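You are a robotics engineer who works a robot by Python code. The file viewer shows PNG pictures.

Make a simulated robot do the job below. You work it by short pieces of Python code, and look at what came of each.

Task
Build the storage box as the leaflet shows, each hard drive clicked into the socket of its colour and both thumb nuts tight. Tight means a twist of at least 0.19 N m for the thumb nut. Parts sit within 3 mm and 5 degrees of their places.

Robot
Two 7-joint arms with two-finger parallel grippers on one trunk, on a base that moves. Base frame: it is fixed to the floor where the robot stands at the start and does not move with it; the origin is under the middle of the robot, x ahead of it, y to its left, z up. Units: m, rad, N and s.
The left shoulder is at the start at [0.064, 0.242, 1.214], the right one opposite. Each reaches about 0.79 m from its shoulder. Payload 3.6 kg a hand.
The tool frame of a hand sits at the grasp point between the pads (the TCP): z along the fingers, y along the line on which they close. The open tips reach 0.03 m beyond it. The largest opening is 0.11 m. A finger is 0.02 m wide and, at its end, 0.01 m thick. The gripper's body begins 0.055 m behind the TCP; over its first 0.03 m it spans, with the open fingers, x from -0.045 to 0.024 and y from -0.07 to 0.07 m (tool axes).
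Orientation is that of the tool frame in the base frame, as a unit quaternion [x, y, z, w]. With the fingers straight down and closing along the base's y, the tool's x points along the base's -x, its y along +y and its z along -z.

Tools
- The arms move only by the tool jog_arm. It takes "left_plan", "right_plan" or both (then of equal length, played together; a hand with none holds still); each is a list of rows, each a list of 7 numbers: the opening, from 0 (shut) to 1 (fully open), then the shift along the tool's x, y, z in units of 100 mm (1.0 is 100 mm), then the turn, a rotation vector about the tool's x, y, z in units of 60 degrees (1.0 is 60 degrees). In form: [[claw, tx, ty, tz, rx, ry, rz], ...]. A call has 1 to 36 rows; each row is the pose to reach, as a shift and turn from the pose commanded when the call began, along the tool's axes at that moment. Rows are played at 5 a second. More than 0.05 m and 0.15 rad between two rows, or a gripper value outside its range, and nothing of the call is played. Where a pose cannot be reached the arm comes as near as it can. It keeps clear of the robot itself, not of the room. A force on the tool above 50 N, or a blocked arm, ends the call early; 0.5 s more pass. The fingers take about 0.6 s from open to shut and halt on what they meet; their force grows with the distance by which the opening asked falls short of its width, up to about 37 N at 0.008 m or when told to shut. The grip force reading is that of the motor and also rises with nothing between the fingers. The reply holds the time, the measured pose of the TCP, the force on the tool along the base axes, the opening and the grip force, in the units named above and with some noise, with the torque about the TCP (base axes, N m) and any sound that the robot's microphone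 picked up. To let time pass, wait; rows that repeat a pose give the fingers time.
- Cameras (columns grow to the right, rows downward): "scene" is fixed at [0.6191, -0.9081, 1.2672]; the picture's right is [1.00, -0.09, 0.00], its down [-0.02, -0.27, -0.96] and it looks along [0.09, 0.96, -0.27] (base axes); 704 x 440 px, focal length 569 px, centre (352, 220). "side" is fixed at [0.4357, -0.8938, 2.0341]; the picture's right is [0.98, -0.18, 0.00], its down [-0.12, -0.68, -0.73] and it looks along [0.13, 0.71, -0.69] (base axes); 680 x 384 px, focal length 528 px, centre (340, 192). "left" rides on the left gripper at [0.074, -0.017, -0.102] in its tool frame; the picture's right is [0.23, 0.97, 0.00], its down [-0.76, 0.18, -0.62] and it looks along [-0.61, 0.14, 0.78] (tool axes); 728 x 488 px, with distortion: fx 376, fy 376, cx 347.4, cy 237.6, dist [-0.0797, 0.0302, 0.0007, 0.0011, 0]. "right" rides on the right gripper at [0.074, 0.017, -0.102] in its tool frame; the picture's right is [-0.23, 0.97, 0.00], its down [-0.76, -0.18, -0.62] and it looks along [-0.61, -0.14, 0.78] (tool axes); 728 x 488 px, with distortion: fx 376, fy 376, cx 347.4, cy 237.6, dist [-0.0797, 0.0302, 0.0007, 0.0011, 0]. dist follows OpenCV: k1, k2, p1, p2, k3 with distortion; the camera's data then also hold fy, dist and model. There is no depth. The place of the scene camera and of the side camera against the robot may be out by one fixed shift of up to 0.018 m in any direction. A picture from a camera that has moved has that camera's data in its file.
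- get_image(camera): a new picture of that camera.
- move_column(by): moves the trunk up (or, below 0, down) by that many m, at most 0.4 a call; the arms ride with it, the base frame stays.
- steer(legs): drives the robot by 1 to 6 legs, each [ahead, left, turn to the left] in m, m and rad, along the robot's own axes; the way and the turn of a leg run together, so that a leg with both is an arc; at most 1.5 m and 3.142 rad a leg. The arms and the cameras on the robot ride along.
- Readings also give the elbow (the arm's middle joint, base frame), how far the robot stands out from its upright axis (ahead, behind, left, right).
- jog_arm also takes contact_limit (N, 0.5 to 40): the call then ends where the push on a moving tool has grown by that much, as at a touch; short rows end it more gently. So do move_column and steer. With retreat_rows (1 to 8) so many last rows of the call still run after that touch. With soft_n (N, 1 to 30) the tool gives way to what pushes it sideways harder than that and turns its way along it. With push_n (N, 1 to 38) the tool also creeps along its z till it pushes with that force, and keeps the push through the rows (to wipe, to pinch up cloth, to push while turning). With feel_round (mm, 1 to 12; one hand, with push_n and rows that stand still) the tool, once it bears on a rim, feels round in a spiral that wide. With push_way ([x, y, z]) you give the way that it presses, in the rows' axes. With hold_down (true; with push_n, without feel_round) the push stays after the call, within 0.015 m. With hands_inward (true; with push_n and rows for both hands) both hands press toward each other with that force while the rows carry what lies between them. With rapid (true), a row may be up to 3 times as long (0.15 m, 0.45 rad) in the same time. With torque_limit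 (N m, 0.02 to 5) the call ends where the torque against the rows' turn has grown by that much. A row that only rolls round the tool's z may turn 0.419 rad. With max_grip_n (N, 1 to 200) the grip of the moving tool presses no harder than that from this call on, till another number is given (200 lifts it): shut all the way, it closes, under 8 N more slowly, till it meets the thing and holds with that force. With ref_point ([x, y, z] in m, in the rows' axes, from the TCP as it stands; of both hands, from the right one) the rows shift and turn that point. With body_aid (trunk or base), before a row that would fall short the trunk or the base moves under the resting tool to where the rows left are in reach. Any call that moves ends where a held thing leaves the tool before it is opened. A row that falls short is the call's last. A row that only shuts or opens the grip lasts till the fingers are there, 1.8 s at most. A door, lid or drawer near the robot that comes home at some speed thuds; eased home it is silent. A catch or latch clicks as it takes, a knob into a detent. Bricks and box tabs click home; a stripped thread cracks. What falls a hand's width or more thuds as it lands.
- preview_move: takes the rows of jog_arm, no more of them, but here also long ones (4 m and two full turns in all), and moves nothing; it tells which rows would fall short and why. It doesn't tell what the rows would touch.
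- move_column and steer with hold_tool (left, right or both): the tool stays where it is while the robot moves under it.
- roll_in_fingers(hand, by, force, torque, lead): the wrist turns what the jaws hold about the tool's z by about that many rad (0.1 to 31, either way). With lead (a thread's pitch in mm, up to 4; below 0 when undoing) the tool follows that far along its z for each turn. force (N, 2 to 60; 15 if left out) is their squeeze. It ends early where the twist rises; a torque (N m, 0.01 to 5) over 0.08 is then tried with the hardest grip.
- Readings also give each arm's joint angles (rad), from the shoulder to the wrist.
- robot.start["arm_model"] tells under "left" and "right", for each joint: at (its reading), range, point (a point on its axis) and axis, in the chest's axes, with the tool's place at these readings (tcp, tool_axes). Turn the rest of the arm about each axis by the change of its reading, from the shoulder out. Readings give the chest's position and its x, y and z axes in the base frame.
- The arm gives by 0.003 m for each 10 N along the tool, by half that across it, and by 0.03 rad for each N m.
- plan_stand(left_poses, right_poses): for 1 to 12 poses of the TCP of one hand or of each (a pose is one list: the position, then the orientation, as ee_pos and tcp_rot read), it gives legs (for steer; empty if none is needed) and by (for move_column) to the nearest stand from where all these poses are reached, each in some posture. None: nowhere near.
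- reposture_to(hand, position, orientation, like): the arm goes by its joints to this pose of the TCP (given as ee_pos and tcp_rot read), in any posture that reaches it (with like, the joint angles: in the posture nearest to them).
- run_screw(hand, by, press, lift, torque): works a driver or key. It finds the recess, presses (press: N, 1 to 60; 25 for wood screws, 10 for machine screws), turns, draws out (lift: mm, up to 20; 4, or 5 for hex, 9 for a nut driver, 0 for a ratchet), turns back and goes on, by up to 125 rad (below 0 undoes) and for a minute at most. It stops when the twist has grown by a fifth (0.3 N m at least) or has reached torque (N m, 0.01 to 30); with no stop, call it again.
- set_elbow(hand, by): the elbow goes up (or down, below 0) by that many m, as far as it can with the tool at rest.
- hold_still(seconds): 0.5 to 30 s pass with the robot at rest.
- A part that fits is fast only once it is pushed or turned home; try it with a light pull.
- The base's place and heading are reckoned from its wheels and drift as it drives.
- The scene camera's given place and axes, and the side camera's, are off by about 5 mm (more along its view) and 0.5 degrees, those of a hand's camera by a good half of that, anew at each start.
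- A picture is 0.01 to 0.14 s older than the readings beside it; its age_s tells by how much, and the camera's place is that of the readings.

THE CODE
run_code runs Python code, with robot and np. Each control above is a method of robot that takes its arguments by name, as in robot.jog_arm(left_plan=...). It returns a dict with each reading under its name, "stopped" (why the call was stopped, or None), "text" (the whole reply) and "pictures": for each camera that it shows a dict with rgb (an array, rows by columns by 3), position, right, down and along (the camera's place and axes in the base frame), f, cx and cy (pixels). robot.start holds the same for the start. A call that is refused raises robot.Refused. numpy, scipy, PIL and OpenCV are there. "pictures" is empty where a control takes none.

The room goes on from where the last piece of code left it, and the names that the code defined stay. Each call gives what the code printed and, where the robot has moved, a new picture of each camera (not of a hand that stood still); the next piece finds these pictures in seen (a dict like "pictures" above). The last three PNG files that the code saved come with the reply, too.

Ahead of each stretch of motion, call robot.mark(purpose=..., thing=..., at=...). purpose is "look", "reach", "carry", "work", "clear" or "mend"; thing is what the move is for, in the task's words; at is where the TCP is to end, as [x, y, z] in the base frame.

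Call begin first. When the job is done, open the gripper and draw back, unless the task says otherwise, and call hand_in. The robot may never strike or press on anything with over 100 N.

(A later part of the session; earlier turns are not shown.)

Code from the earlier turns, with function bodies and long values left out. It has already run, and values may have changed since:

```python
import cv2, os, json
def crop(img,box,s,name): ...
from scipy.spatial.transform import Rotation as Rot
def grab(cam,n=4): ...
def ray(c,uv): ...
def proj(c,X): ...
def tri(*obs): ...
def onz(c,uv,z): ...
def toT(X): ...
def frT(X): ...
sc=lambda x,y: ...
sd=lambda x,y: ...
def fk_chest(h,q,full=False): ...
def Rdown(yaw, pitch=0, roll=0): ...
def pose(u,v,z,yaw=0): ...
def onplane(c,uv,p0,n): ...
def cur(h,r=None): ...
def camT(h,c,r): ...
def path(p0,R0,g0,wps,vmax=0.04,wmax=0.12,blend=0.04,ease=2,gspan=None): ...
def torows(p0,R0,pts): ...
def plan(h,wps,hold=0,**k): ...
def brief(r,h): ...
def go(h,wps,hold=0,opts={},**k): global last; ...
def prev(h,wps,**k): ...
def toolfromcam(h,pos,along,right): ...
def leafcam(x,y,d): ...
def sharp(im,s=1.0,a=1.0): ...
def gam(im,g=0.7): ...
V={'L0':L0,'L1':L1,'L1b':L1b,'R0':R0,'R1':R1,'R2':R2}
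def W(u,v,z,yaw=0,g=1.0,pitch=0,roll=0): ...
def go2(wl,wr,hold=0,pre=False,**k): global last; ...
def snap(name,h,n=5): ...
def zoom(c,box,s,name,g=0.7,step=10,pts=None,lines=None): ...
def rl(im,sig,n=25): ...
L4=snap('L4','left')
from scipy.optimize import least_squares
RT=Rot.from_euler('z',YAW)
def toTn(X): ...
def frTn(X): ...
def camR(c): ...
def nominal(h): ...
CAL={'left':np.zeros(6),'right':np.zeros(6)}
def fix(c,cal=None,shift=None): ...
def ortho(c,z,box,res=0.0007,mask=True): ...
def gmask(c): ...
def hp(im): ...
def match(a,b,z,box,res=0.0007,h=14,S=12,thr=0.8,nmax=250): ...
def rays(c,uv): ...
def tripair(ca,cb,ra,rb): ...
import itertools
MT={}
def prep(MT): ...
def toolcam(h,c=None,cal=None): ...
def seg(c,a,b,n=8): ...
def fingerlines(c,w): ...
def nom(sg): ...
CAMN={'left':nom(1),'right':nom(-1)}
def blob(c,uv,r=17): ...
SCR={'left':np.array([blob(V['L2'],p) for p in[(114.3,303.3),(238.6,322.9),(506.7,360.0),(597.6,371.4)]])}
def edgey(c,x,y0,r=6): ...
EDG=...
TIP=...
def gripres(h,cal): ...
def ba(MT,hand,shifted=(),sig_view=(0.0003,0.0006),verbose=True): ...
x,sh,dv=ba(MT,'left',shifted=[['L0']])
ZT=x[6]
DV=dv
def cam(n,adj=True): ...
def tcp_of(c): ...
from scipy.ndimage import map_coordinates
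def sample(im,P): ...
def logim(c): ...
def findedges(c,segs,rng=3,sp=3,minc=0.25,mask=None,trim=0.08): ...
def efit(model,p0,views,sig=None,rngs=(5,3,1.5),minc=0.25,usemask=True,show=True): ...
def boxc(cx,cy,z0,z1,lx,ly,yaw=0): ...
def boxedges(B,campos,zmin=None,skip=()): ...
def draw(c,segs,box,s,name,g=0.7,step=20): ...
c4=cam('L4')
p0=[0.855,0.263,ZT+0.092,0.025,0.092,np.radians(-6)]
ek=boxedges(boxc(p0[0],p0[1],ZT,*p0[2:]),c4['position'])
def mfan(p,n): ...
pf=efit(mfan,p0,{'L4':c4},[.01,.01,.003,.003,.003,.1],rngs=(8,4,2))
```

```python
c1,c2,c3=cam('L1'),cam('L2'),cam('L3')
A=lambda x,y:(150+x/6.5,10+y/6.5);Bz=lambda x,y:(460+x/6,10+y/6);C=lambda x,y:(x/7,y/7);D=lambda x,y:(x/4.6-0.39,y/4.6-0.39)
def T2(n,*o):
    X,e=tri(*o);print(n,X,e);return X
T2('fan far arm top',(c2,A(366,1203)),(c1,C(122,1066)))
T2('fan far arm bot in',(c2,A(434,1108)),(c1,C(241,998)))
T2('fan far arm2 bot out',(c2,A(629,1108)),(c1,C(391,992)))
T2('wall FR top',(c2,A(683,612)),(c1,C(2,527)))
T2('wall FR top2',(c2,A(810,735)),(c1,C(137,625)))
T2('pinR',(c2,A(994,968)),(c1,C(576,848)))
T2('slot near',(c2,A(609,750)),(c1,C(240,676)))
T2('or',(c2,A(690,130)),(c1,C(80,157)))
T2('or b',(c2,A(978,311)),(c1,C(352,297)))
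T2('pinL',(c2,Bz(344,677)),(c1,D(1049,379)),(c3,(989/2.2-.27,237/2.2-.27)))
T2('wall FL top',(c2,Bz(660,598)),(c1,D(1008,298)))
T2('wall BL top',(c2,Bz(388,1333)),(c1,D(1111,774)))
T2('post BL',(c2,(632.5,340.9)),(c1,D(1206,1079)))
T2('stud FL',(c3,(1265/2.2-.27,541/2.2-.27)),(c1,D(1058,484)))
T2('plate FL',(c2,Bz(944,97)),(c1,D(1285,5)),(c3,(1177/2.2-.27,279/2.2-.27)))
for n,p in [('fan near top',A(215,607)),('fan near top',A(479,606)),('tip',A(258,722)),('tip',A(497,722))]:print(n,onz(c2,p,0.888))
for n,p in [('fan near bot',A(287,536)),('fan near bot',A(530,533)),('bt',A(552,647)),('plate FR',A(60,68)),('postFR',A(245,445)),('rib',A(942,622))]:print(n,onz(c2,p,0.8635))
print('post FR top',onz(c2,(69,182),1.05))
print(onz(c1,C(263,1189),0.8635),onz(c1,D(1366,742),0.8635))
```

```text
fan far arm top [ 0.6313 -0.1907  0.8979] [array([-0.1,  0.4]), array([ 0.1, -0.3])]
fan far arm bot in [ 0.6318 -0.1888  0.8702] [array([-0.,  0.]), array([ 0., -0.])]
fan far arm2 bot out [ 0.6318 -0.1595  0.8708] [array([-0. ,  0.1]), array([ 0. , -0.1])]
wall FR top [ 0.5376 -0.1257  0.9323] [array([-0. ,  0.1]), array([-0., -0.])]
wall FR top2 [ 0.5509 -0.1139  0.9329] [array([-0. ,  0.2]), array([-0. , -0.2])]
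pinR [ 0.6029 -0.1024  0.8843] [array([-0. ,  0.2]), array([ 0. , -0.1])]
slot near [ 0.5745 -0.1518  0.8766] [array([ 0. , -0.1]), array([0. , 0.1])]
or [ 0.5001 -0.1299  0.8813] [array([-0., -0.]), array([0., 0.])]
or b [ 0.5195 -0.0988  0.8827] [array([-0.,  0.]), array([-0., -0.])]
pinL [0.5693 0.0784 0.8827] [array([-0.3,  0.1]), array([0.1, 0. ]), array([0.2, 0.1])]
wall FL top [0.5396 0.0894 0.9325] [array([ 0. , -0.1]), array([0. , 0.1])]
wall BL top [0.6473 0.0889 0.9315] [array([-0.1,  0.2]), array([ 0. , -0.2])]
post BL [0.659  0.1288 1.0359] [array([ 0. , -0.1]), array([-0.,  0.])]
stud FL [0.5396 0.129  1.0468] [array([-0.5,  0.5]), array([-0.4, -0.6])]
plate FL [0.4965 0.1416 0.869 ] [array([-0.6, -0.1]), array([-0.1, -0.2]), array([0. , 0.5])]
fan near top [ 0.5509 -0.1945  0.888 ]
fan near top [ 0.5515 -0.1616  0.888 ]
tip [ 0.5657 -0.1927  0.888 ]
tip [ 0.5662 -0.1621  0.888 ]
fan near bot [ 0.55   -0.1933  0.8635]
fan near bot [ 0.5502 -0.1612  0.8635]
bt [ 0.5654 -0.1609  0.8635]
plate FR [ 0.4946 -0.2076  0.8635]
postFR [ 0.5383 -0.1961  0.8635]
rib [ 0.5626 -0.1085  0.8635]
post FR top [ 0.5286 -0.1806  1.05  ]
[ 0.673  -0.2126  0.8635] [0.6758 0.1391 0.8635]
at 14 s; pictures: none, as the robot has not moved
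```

```python
c0=cam('L0');VW={'L1':c1,'L2':c2,'L3':c3}
def rect(cx,cy,z,lx,ly,yaw=0):
    B=boxc(cx,cy,z,z,lx,ly,yaw);k=[(-1,-1,1),(-1,1,1),(1,1,1),(1,-1,1)];return [(B[k[i]],B[k[(i+1)%4]]) for i in range(4)]  # front,left,back,right
def mplate(p,n):
    R=rect(*p);return {'L1':[R[1],R[2],R[3]],'L2':[R[1],R[2],R[3]],'L3':R[:3]}[n]
pp=efit(mplate,[0.584,-0.032,0.87,0.176,0.346,0],VW,[.005,.005,.003,.005,.005,.02])
# ribs
def mrib(p,n):
    S=[]
    for k in range(5): S+=rect(p[0],p[4+k],p[1],p[2],p[3],p[9])
    return S
ZP=0.870
ribv=[onz(c2,q,0.872)[1] for q in[(303,146),(360,146),(406,146),(451,146),(505,146)]];print(ribv)
def mpoly(p,n):
    # fan channels: centre u,v ; inner half length, inner half width, wall, arm length, top z
    u,v,a,b,t,l,zt,yaw=p;S=[];c,s=np.cos(yaw),np.sin(yaw)
    P=lambda x,y,z:np.array([u+c*x-s*y,v+s*x+c*y,z])
    for sg in(-1,1):
        pts=[(sg*(a-l),-b-t),(sg*(a+t),-b-t),(sg*(a+t),b+t),(sg*(a-l),b+t),(sg*(a-l),b),(sg*a,b),(sg*a,-b),(sg*(a-l),-b)]
        S+=[(P(*pts[i],zt),P(*pts[(i+1)%8],zt)) for i in range(8)]
        S+=[(P(*q,ZP),P(*q,zt)) for q in pts]
        S+=[(P(*pts[i],ZP),P(*pts[(i+1)%8],ZP)) for i in range(8)]
    return S
pc=[0.598,-0.175,0.0465,0.013,0.003,0.012,0.898,pp[5]]
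draw(c2,mpoly(pc,0)+rect(*pp),(170,80,280,220),9,'a.png',g=0.5);draw(c1,mpoly(pc,0)+rect(*pp),(0,120,90,190),10,'b.png',g=0.5);
```

```text
fit [ 0.5832 -0.0322  0.8675  0.1799  0.3498 -0.0077] 
 sd [0.1041 0.0544 0.1669 0.2043 0.1764 0.871 ] n 139 mad px 0.18
[np.float64(-0.10302579073626128), np.float64(-0.0522563094268378), np.float64(-0.011251507311385495), np.float64(0.029130436892976688), np.float64(0.07821296658751281)]
at 14 s; pictures: a.png, b.png
```

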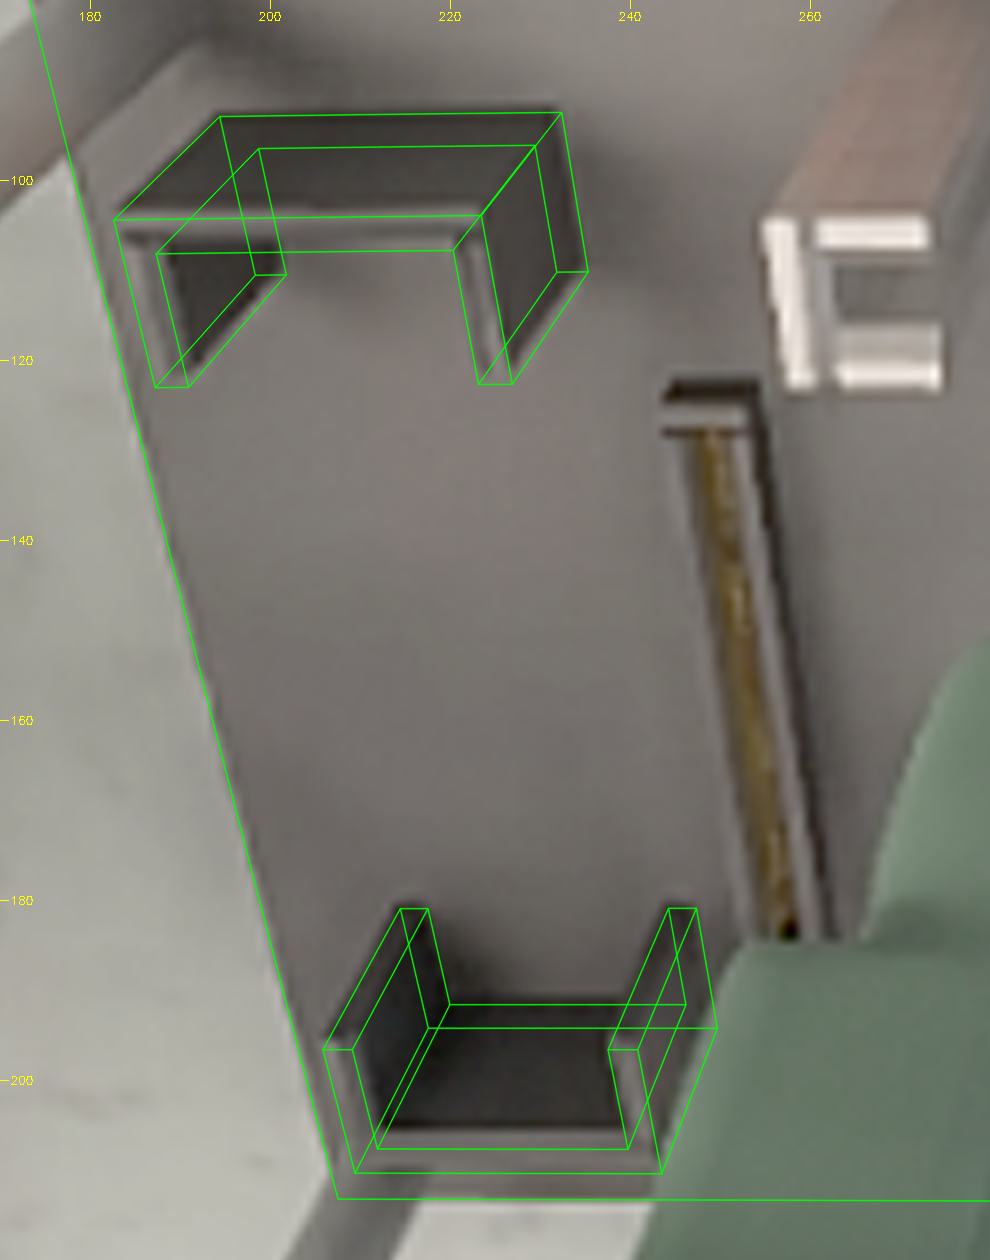

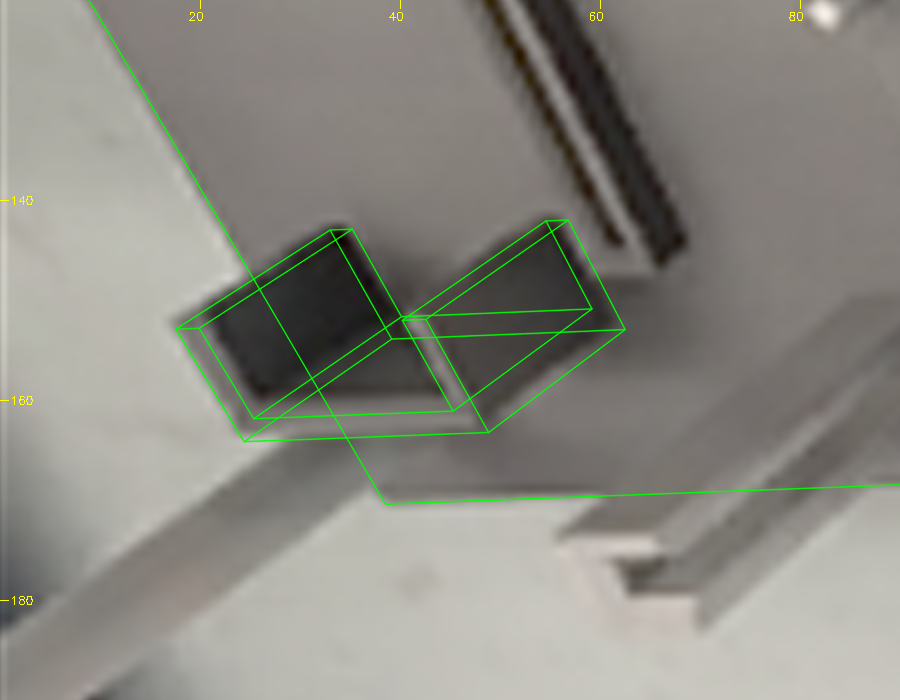

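```python
class Bx:
    """oriented box: centre c, half sizes h, rotation matrix R; use: which edges may be fitted (t top,b bottom,v vertical)"""
    def __init__(s,c,h,R=np.eye(3),use='tbv',name=''): s.c=np.array(c,float);s.h=np.array(h,float);s.R=R;s.use=use;s.name=name
    def pt(s,k): return s.c+s.R@(np.array(k)*s.h)
    def edges(s):
        E=[]
        for z,ch in((1,'t'),(-1,'b')):
            if ch in s.use:
                k=[(-1,-1,z),(-1,1,z),(1,1,z),(1,-1,z)];E+=[(s.pt(k[i]),s.pt(k[(i+1)%4])) for i in range(4)]
        if 'v' in s.use: E+=[(s.pt((i,j,-1)),s.pt((i,j,1))) for i in(-1,1) for j in(-1,1)]
        return E
def rz(a): c,s=np.cos(a),np.sin(a);return np.array([[c,-s,0],[s,c,0],[0,0,1]])
def lbox(F,x0,x1,y0,y1,z0,z1,use='tbv',name=''):
    o,R=F;return Bx(o+R@np.array([(x0+x1)/2,(y0+y1)/2,(z0+z1)/2]),[abs(x1-x0)/2,abs(y1-y0)/2,abs(z1-z0)/2],R,use,name)
def hidden(campos,X,boxes,eps=0.0003):
    X=np.atleast_2d(X);hid=np.zeros(len(X),bool)
    for b in boxes:
        o=(campos-b.c)@b.R;d=(X-campos)@b.R;h=np.maximum(b.h-eps,1e-5)
        with np.errstate(divide='ignore',invalid='ignore'): t1=(-h-o)/d;t2=(h-o)/d
        tn=np.minimum(t1,t2).max(1);tf=np.maximum(t1,t2).min(1);hid|=(tn<tf)&(tn<1)&(tf>0)
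    return hid
def vfit(model,p0,views,sig,occ=(),rngs=(3,2,1.2),minc=0.2,show=True,sp=2,usemask=True):
    """model(p)->(segments, own boxes)"""
    p=np.array(p0,float);p0=p.copy();sig=np.array(sig,float);free=sig>0
    masks={n:(gmask(c) if usemask and 'hand' in c else None) for n,c in views.items()}
    for rng in rngs:
        S,own=model(p);S=np.array(S);Aa={}
        for n,c in views.items():
            E=findedges(c,S,rng,sp=sp,minc=minc,mask=masks[n])
            if not E: continue
            i=np.array([e[0] for e in E]);t=np.array([e[1] for e in E]);X=S[i,0]+t[:,None]*(S[i,1]-S[i,0])
            ok=~(hidden(c['position'],X,own)|hidden(c['position'],X,occ,-0.0005))
            if ok.any(): Aa[n]=(i[ok],t[ok],np.array([e[2] for e in E])[ok],np.array([e[3] for e in E])[ok])
        def full(y): q=p0.copy();q[free]+=y*sig[free];return q
        def res(y,pr=True):
            S=np.array(model(full(y))[0]);R=[]
            for n,(i,t,P,N) in Aa.items():
                X=S[i,0]+t[:,None]*(S[i,1]-S[i,0]);R.append(((np.atleast_2d(proj(views[n],X))-P)*N).sum(1)/0.4)
            return np.concatenate(R+([y] if pr else []))
        s=least_squares(res,((p-p0)[free]/sig[free]),loss='cauchy' if rng<3 else 'soft_l1');p=full(s.x)
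    r=res(s.x,False)*0.4;sd=np.zeros(len(p));sd[free]=np.sqrt(np.diag(np.linalg.pinv(s.jac.T@s.jac)))*sig[free]
    if show: print('fit',np.round(p*1e3,2),'\n  sd',np.round(sd*1e3,2),'n',len(r),'mad px %.2f'%(1.48*np.median(abs(r))))
    return p
def vdraw(c,segs,boxes,box,s,name,g=0.55,step=20):
    L=[]
    for a,b in segs:
        X=np.linspace(a,b,25);h=hidden(c['position'],X,boxes)|((X-c['position'])@c['along']<0.02);P=proj(c,X)
        L+=[P[i:i+2] for i in range(24) if not(h[i] or h[i+1])]
    return zoom(c,box,s,name,g=g,step=step,lines=L)
def prism(F,pts,z0,z1,use='tbv'):
    o,R=F;P=lambda q,z:o+R@np.array([q[0],q[1],z]);n=len(pts);S=[]
    if 't' in use:S+=[(P(pts[i],z1),P(pts[(i+1)%n],z1)) for i in range(n)]
    if 'b' in use:S+=[(P(pts[i],z0),P(pts[(i+1)%n],z0)) for i in range(n)]
    if 'v' in use:S+=[(P(q,z0),P(q,z1)) for q in pts]
    return S
def chan(F,x,y,a,b,t,l,h,along='x',use='tbv',t2=None):
    """pair of U channels that face each other"""
    o,R=F;G=(o+R@np.array([x,y,0]),R if along=='x' else R@rz(np.pi/2));S=[];B=[];t2=t2 or t
    for sg in(-1,1):
        S+=prism(G,[(sg*(a-l),-b-t),(sg*(a+t2),-b-t),(sg*(a+t2),b+t),(sg*(a-l),b+t),(sg*(a-l),b),(sg*a,b),(sg*a,-b),(sg*(a-l),-b)],0,h,use)
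        B+=[lbox(G,sg*a,sg*(a+t2),-b-t,b+t,0,h),lbox(G,sg*(a-l),sg*(a+t2),b,b+t,0,h),lbox(G,sg*(a-l),sg*(a+t2),-b,-b-t,0,h)]
    return S,B
def sock(F,x,y,a,b,t,h,z0=0,use='tbv',inner='tbv'):
    o,R=F;G=(o+R@np.array([x,y,z0]),R);q=[(-1,-1),(-1,1),(1,1),(1,-1)]
    S=prism(G,[(i*(a+t),j*(b+t)) for i,j in q],0,h,use)+prism(G,[(i*a,j*b) for i,j in q],0,h,inner)
    B=[lbox(G,s*a,s*(a+t),-b-t,b+t,0,h) for s in(-1,1)]+[lbox(G,-a-t,a+t,s*b,s*(b+t),0,h) for s in(-1,1)]
    return S,B
def posts(F):
    return [lbox(F,x-.005,x+.005,y-.005,y+.005,0,.168,'','post') for x in(-.045,.075) for y in(-.161,.161)]
G0=dict(fan=[.015,-.1425,.0465,.013,.003,.012,.030],fil=[.015,.1425,.0445,.003,.003,.007,.05],
 wf=[-.038,.011,.1,.002,.004,.008,.064,.004],wb=[.068,.011,.1,.002,.004,.008,.064,.004],
 slot=[.0245,-.116,.031,.001,.003,.008],white=[-.073,-.1275,.0062,.0085,.0035,.013],or1=[-.073,-.0825,.0062,.012,.0035,.013],or2=[-.073,-.0355,.0062,.012,.0035,.013],bat=[-.073,.028,.008,.028,.0035,.013],disp=[-.073,.11,.007,.036,.0035,.013])
def element(F,k,q,use='tbv'):
    if k in('fan','fil'): return chan(F,*q,use=use)
    if k in('wf','wb'): return chan(F,*q[:7],along='y',use=use,t2=q[7])
    return sock(F,*q,use=use,inner=use)
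def base(F,G,keys=None,use='tbv'):
    S=[];B=posts(F)
    for k in G:
        s,b=element(F,k,G[k],use);B+=b
        if keys is None or k in keys: S+=s
    return S,B
def frame(p): return (np.array(p[:3],float),rz(p[3]))
PF=np.array([0.5832,-0.0322,0.868,-0.0077]);F=frame(PF)
S,B=base(F,G0)
vdraw(c2,S,B,(150,10,400,225),5.5,'a.png');vdraw(c2,S,B,(370,10,640,255),5,'b.png');vdraw(c3,S,B,(340,0,560,220),5.5,'c.png');
```

```text
at 14 s; pictures: a.png, b.png, c.png
```

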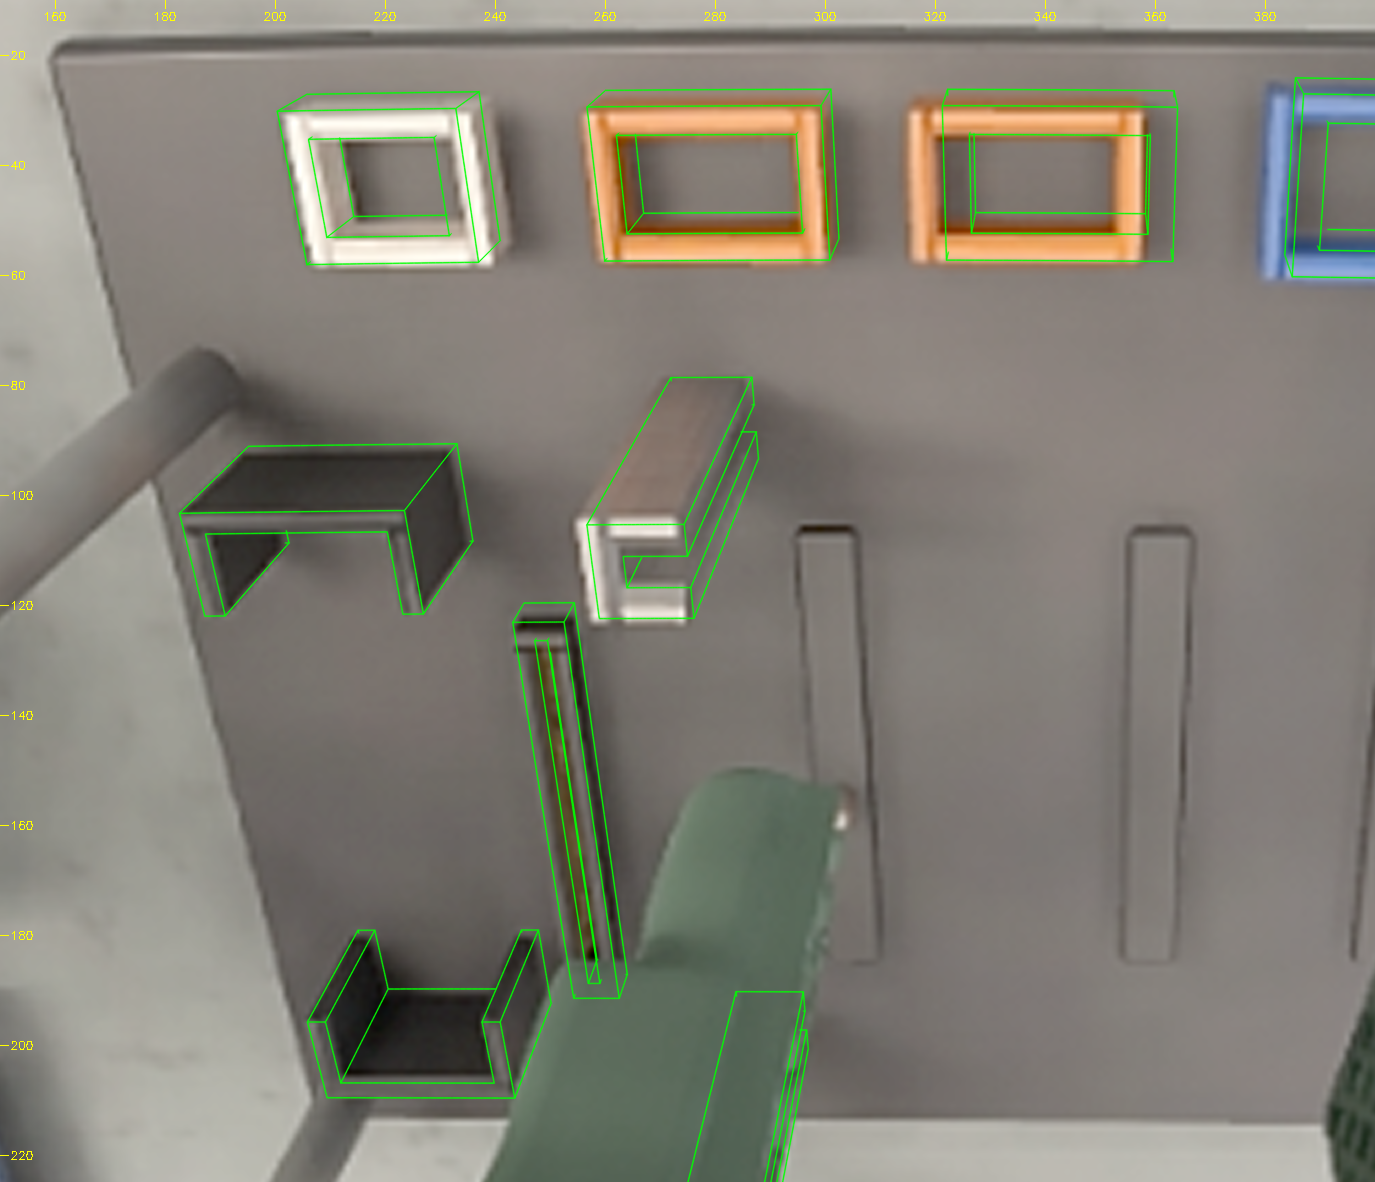

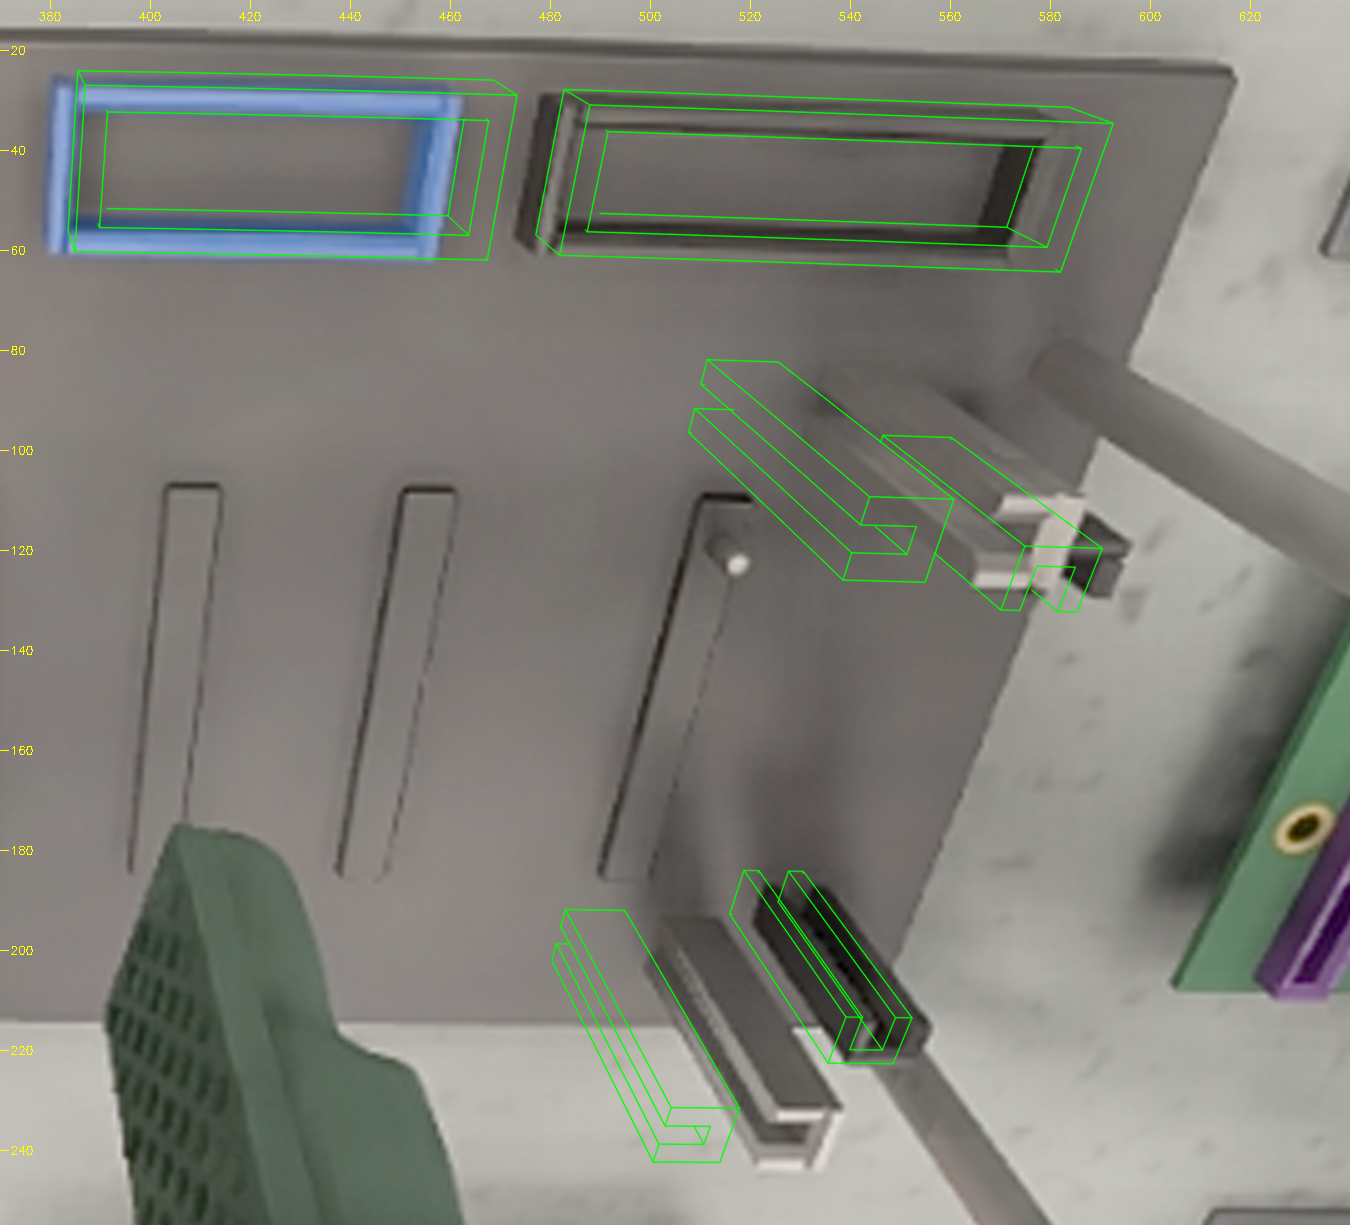

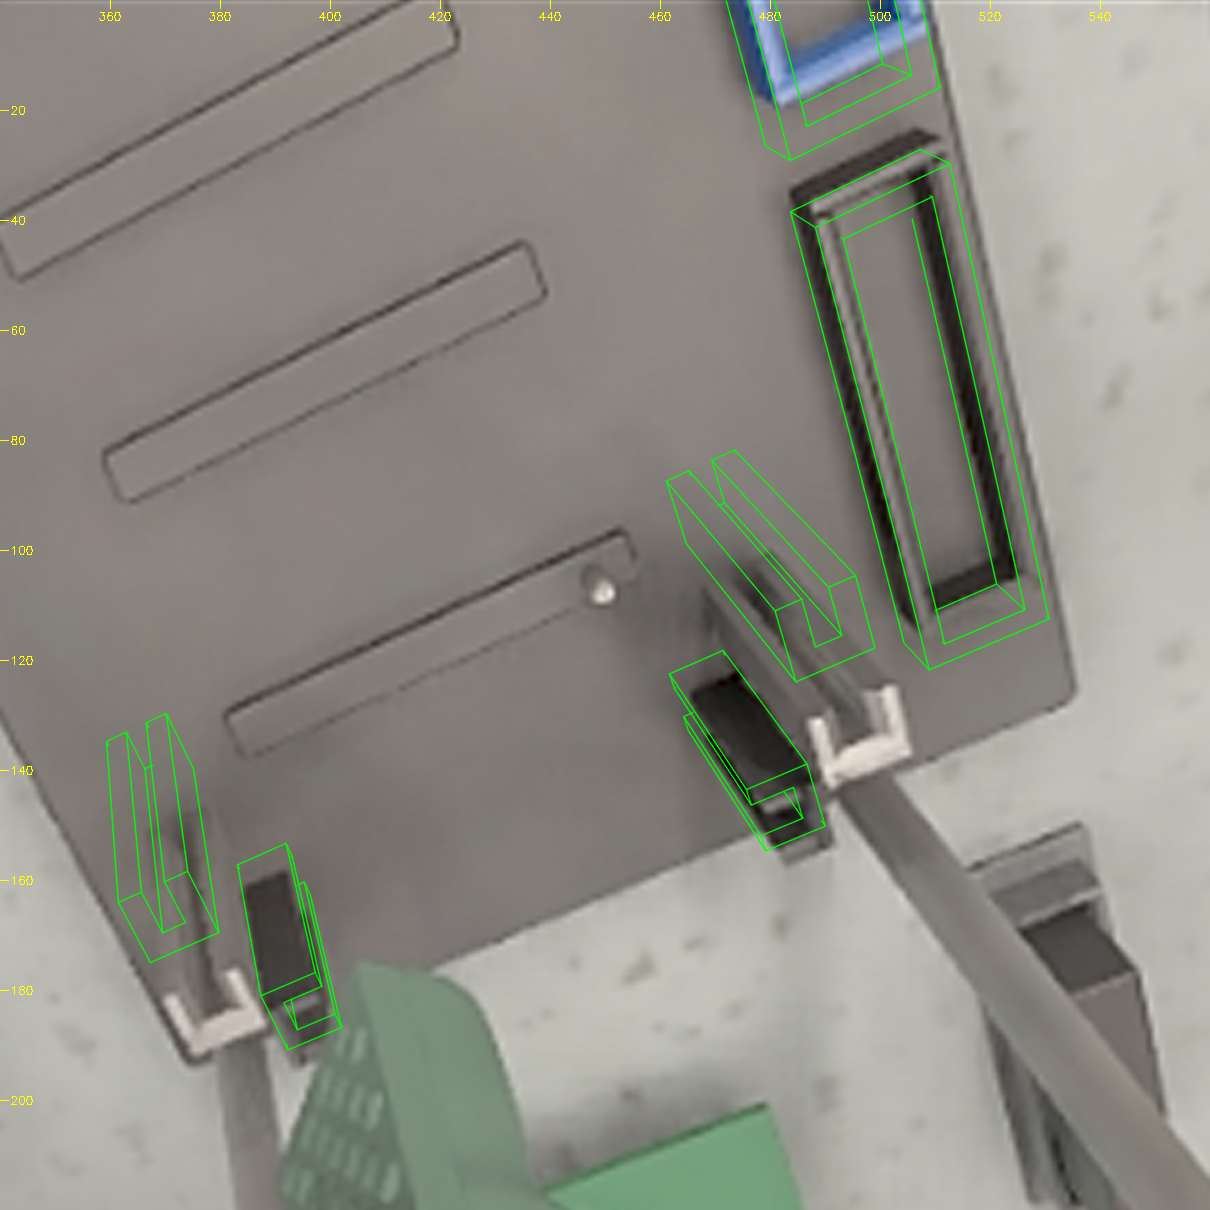

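```python
PF=np.array([0.5832,-0.0322,0.870,-0.0077]);F=frame(PF)
G0.update(fil=[.015,.1465,.0445,.003,.003,.006,.048],wf=[-.038,.0198,.1095,.002,.0045,.008,.062,.004],wb=[.069,.0198,.1095,.002,.0045,.008,.062,.004],
 fan=[.015,-.1425,.0465,.013,.003,.012,.028],slot=[.0245,-.116,.030,.001,.003,.007],
 white=[-.073,-.1263,.0062,.0085,.0035,.011],or1=[-.073,-.0825,.0062,.012,.0035,.011],or2=[-.073,-.0395,.0062,.012,.0035,.011],bat=[-.073,.0225,.008,.0255,.0035,.011],disp=[-.073,.104,.0065,.034,.0035,.011])
G={k:np.array(v) for k,v in G0.items()}
for k in G:
    others=base(F,{j:G[j] for j in G if j!=k})[1]
    print(k);G[k]=vfit(lambda q:element(F,k,q),G[k],VW,[.002,.002]+[.0007]*(len(G[k])-2) if k not in('wf','wb') else [.002,.002,.001,.0005,.0005,.001,.001,.0005],occ=others,rngs=(2,1.5,1.2))
S,B=base(F,G)
vdraw(c2,S,B,(150,10,400,225),5.5,'a.png');vdraw(c2,S,B,(370,10,640,255),5,'b.png');vdraw(c1,S,B,(0,0,310,190),4.8,'c.png');
```

```text
fan
fit [  15.   -142.73   46.36   12.92    2.65   12.05   27.02] 
  sd [0.09 0.1  0.09 0.08 0.1  0.14 0.24] n 267 mad px 0.45
fil
fit [ 14.93 146.52  45.75   3.47   2.71   6.51  47.75] 
  sd [0.05 0.06 0.16 0.08 0.11 0.18 0.18] n 299 mad px 0.33
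wf
fit [-38.4   19.81 109.22   2.35   4.13   7.62  62.83   4.54] 
  sd [0.02 0.03 0.13 0.04 0.05 0.13 0.11 0.14] n 611 mad px 0.23
wb
fit [ 68.25  19.89 109.61   2.4    4.11   7.95  61.21   3.81] 
  sd [0.06 0.06 0.18 0.05 0.08 0.17 0.19 0.19] n 454 mad px 0.24
slot
fit [  22.97 -114.7    28.49    0.03    2.81    7.31] 
  sd [0.23 0.14 0.26 0.08 0.12 0.18] n 188 mad px 0.18
white
fit [ -72.6  -125.95    6.32    9.22    3.23   11.39] 
  sd [0.06 0.09 0.06 0.08 0.08 0.29] n 170 mad px 0.30
or1
fit [-72.71 -83.12   6.41  12.4    3.01  11.21] 
  sd [0.04 0.08 0.06 0.07 0.07 0.24] n 292 mad px 0.38
or2
fit [-72.72 -39.98   6.52  12.6    2.86  11.86] 
  sd [0.04 0.05 0.05 0.06 0.06 0.2 ] n 326 mad px 0.30
bat
fit [-72.8   21.83   8.5   26.39   2.96  11.56] 
  sd [0.03 0.05 0.04 0.05 0.05 0.15] n 499 mad px 0.36
disp
fit [-73.13 104.54   7.82  35.25   1.87   7.89] 
  sd [0.03 0.07 0.04 0.06 0.05 0.14] n 588 mad px 0.46
at 14 s; pictures: a.png, b.png, c.png
```

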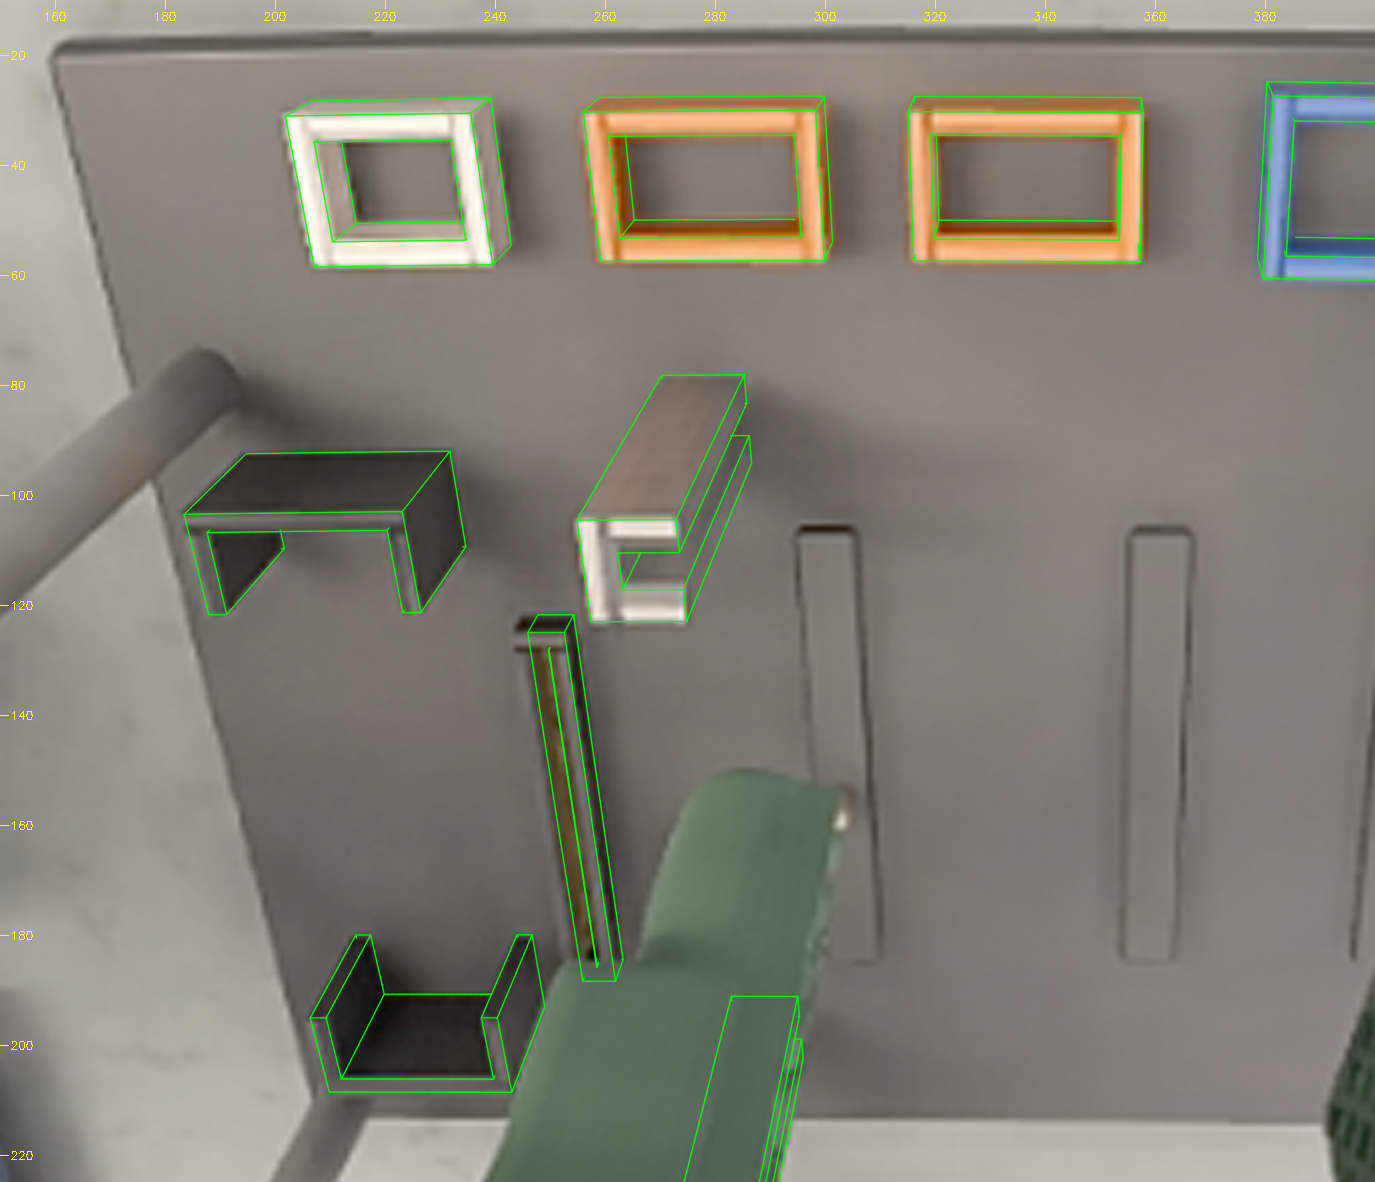

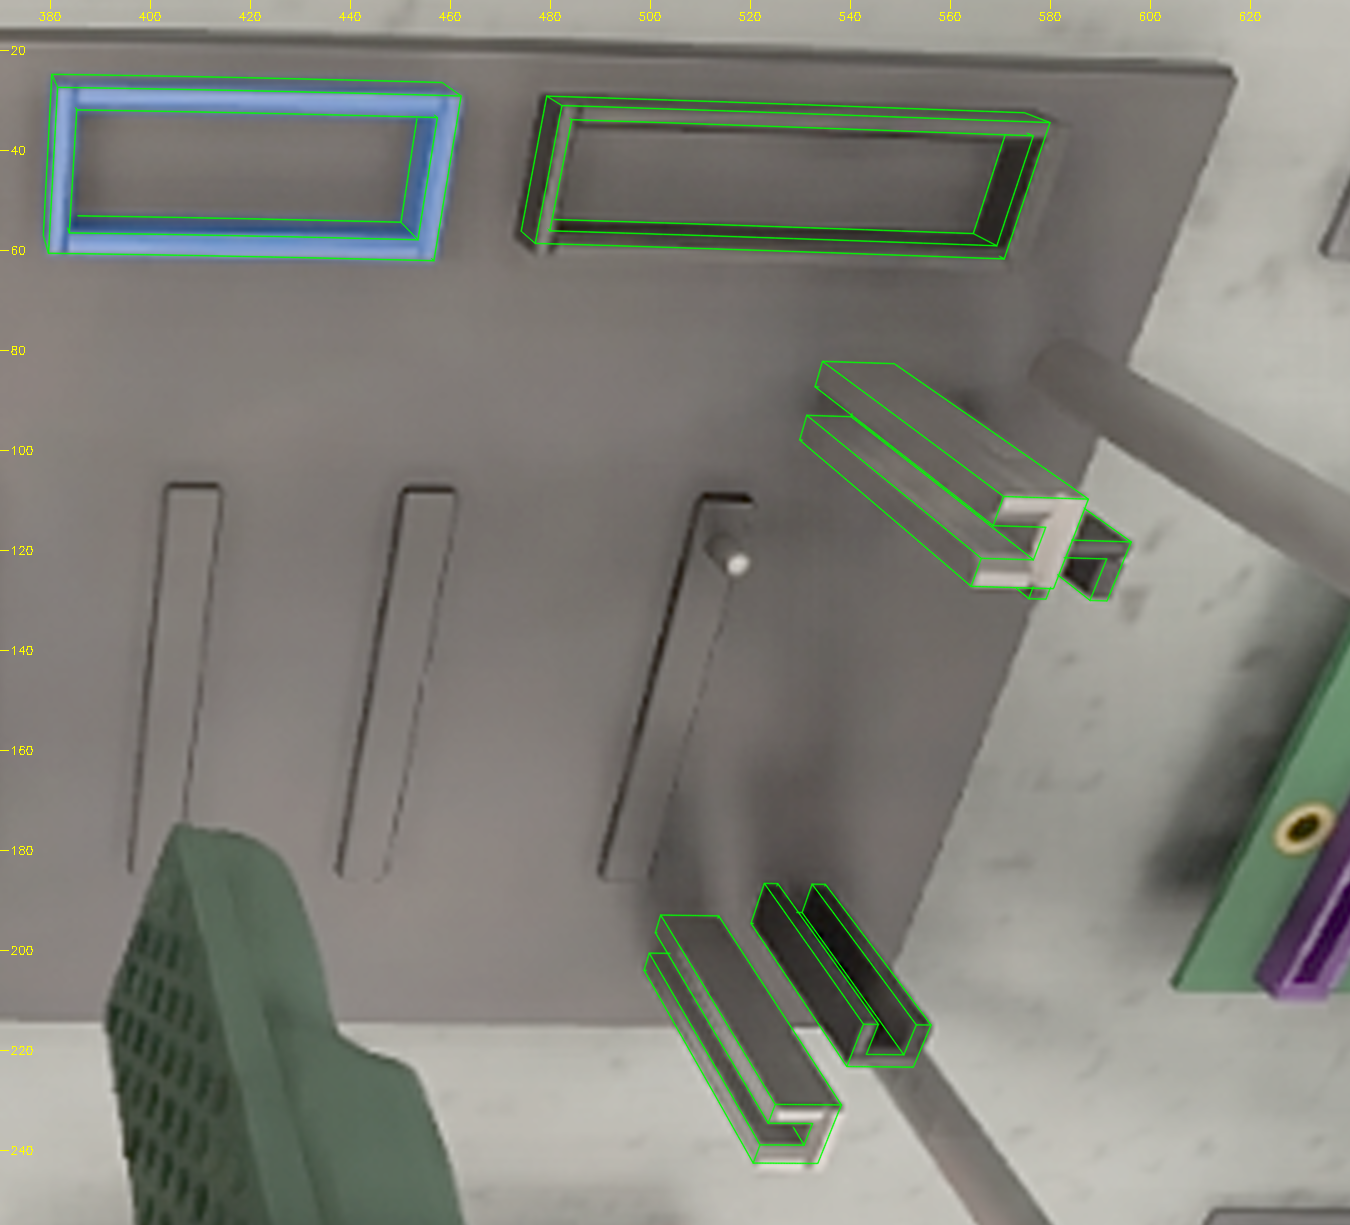

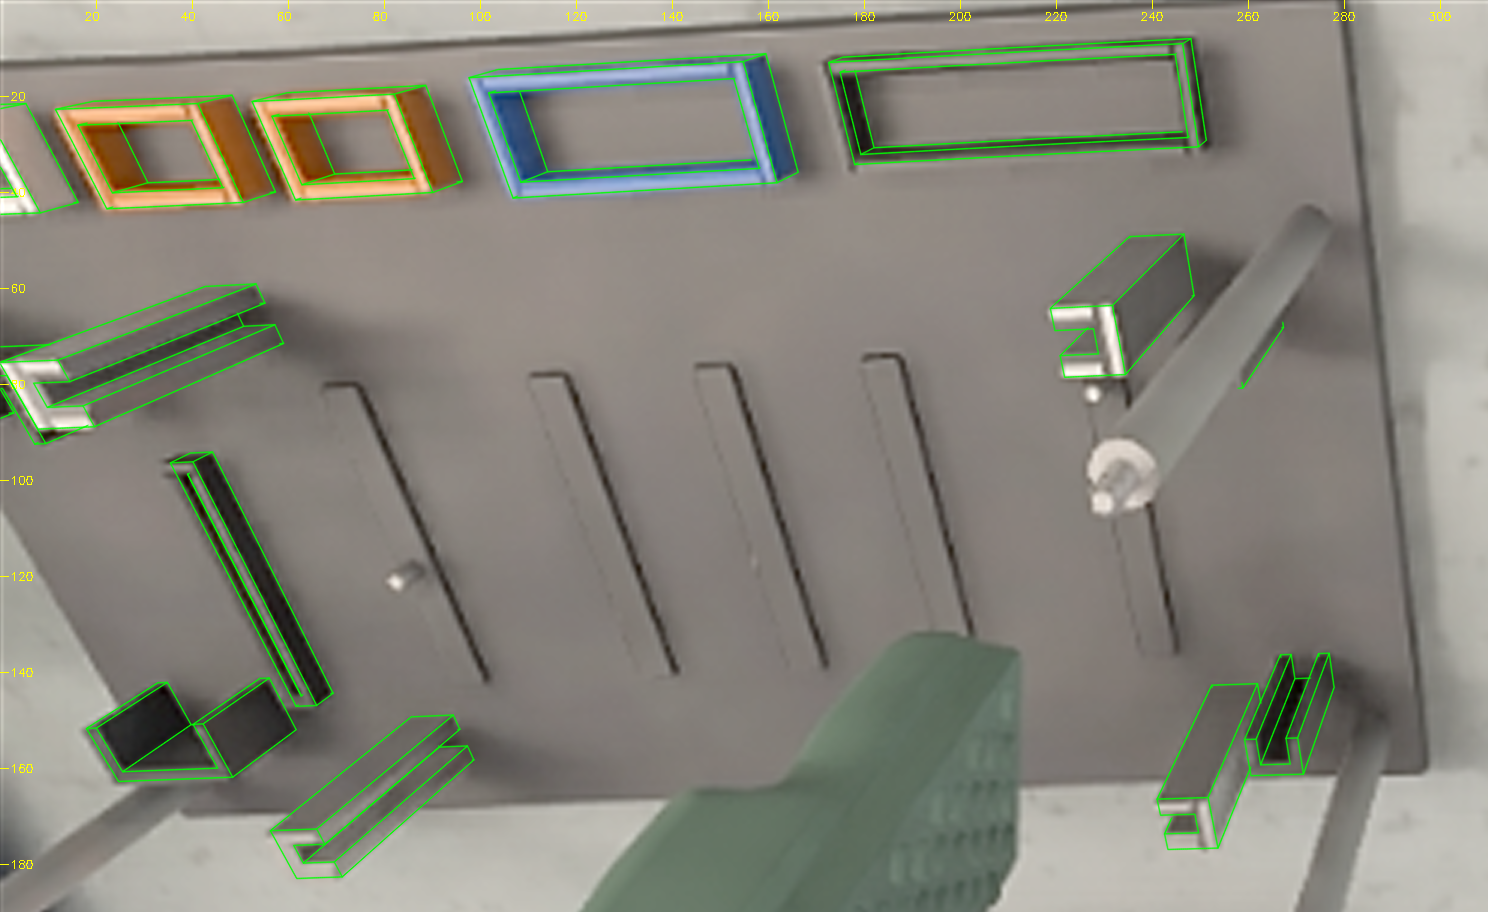

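```python
G['slot']=np.array([.023,-.1157,.0285,.001,.003,.0075]);G['disp']=np.array([-.0729,.1045,.0075,.0345,.003,.0095])
zoom(V['L4'],(390,60,590,330),5,'a.png',g=0.6);zoom(V['L1'],(370,180,600,310),6,'b.png',g=0.6);
E_=lambda x,y:(345+x/10,235+y/10)
T2('wall2 near top back',(c4,(461,166.5)),(c1,E_(495,629)))
T2('wall1 near top front',(c4,(566.5,183.5)),(c1,E_(517,270)))
```

```text
wall2 near top back [0.799  0.2566 0.987 ] [array([-0.4,  0.9]), array([-0.4, -0.1])]
wall1 near top front [0.7409 0.2573 0.9869] [array([ 0.5, -1.1]), array([0.5, 0.2])]
at 14 s; pictures: a.png, b.png
```

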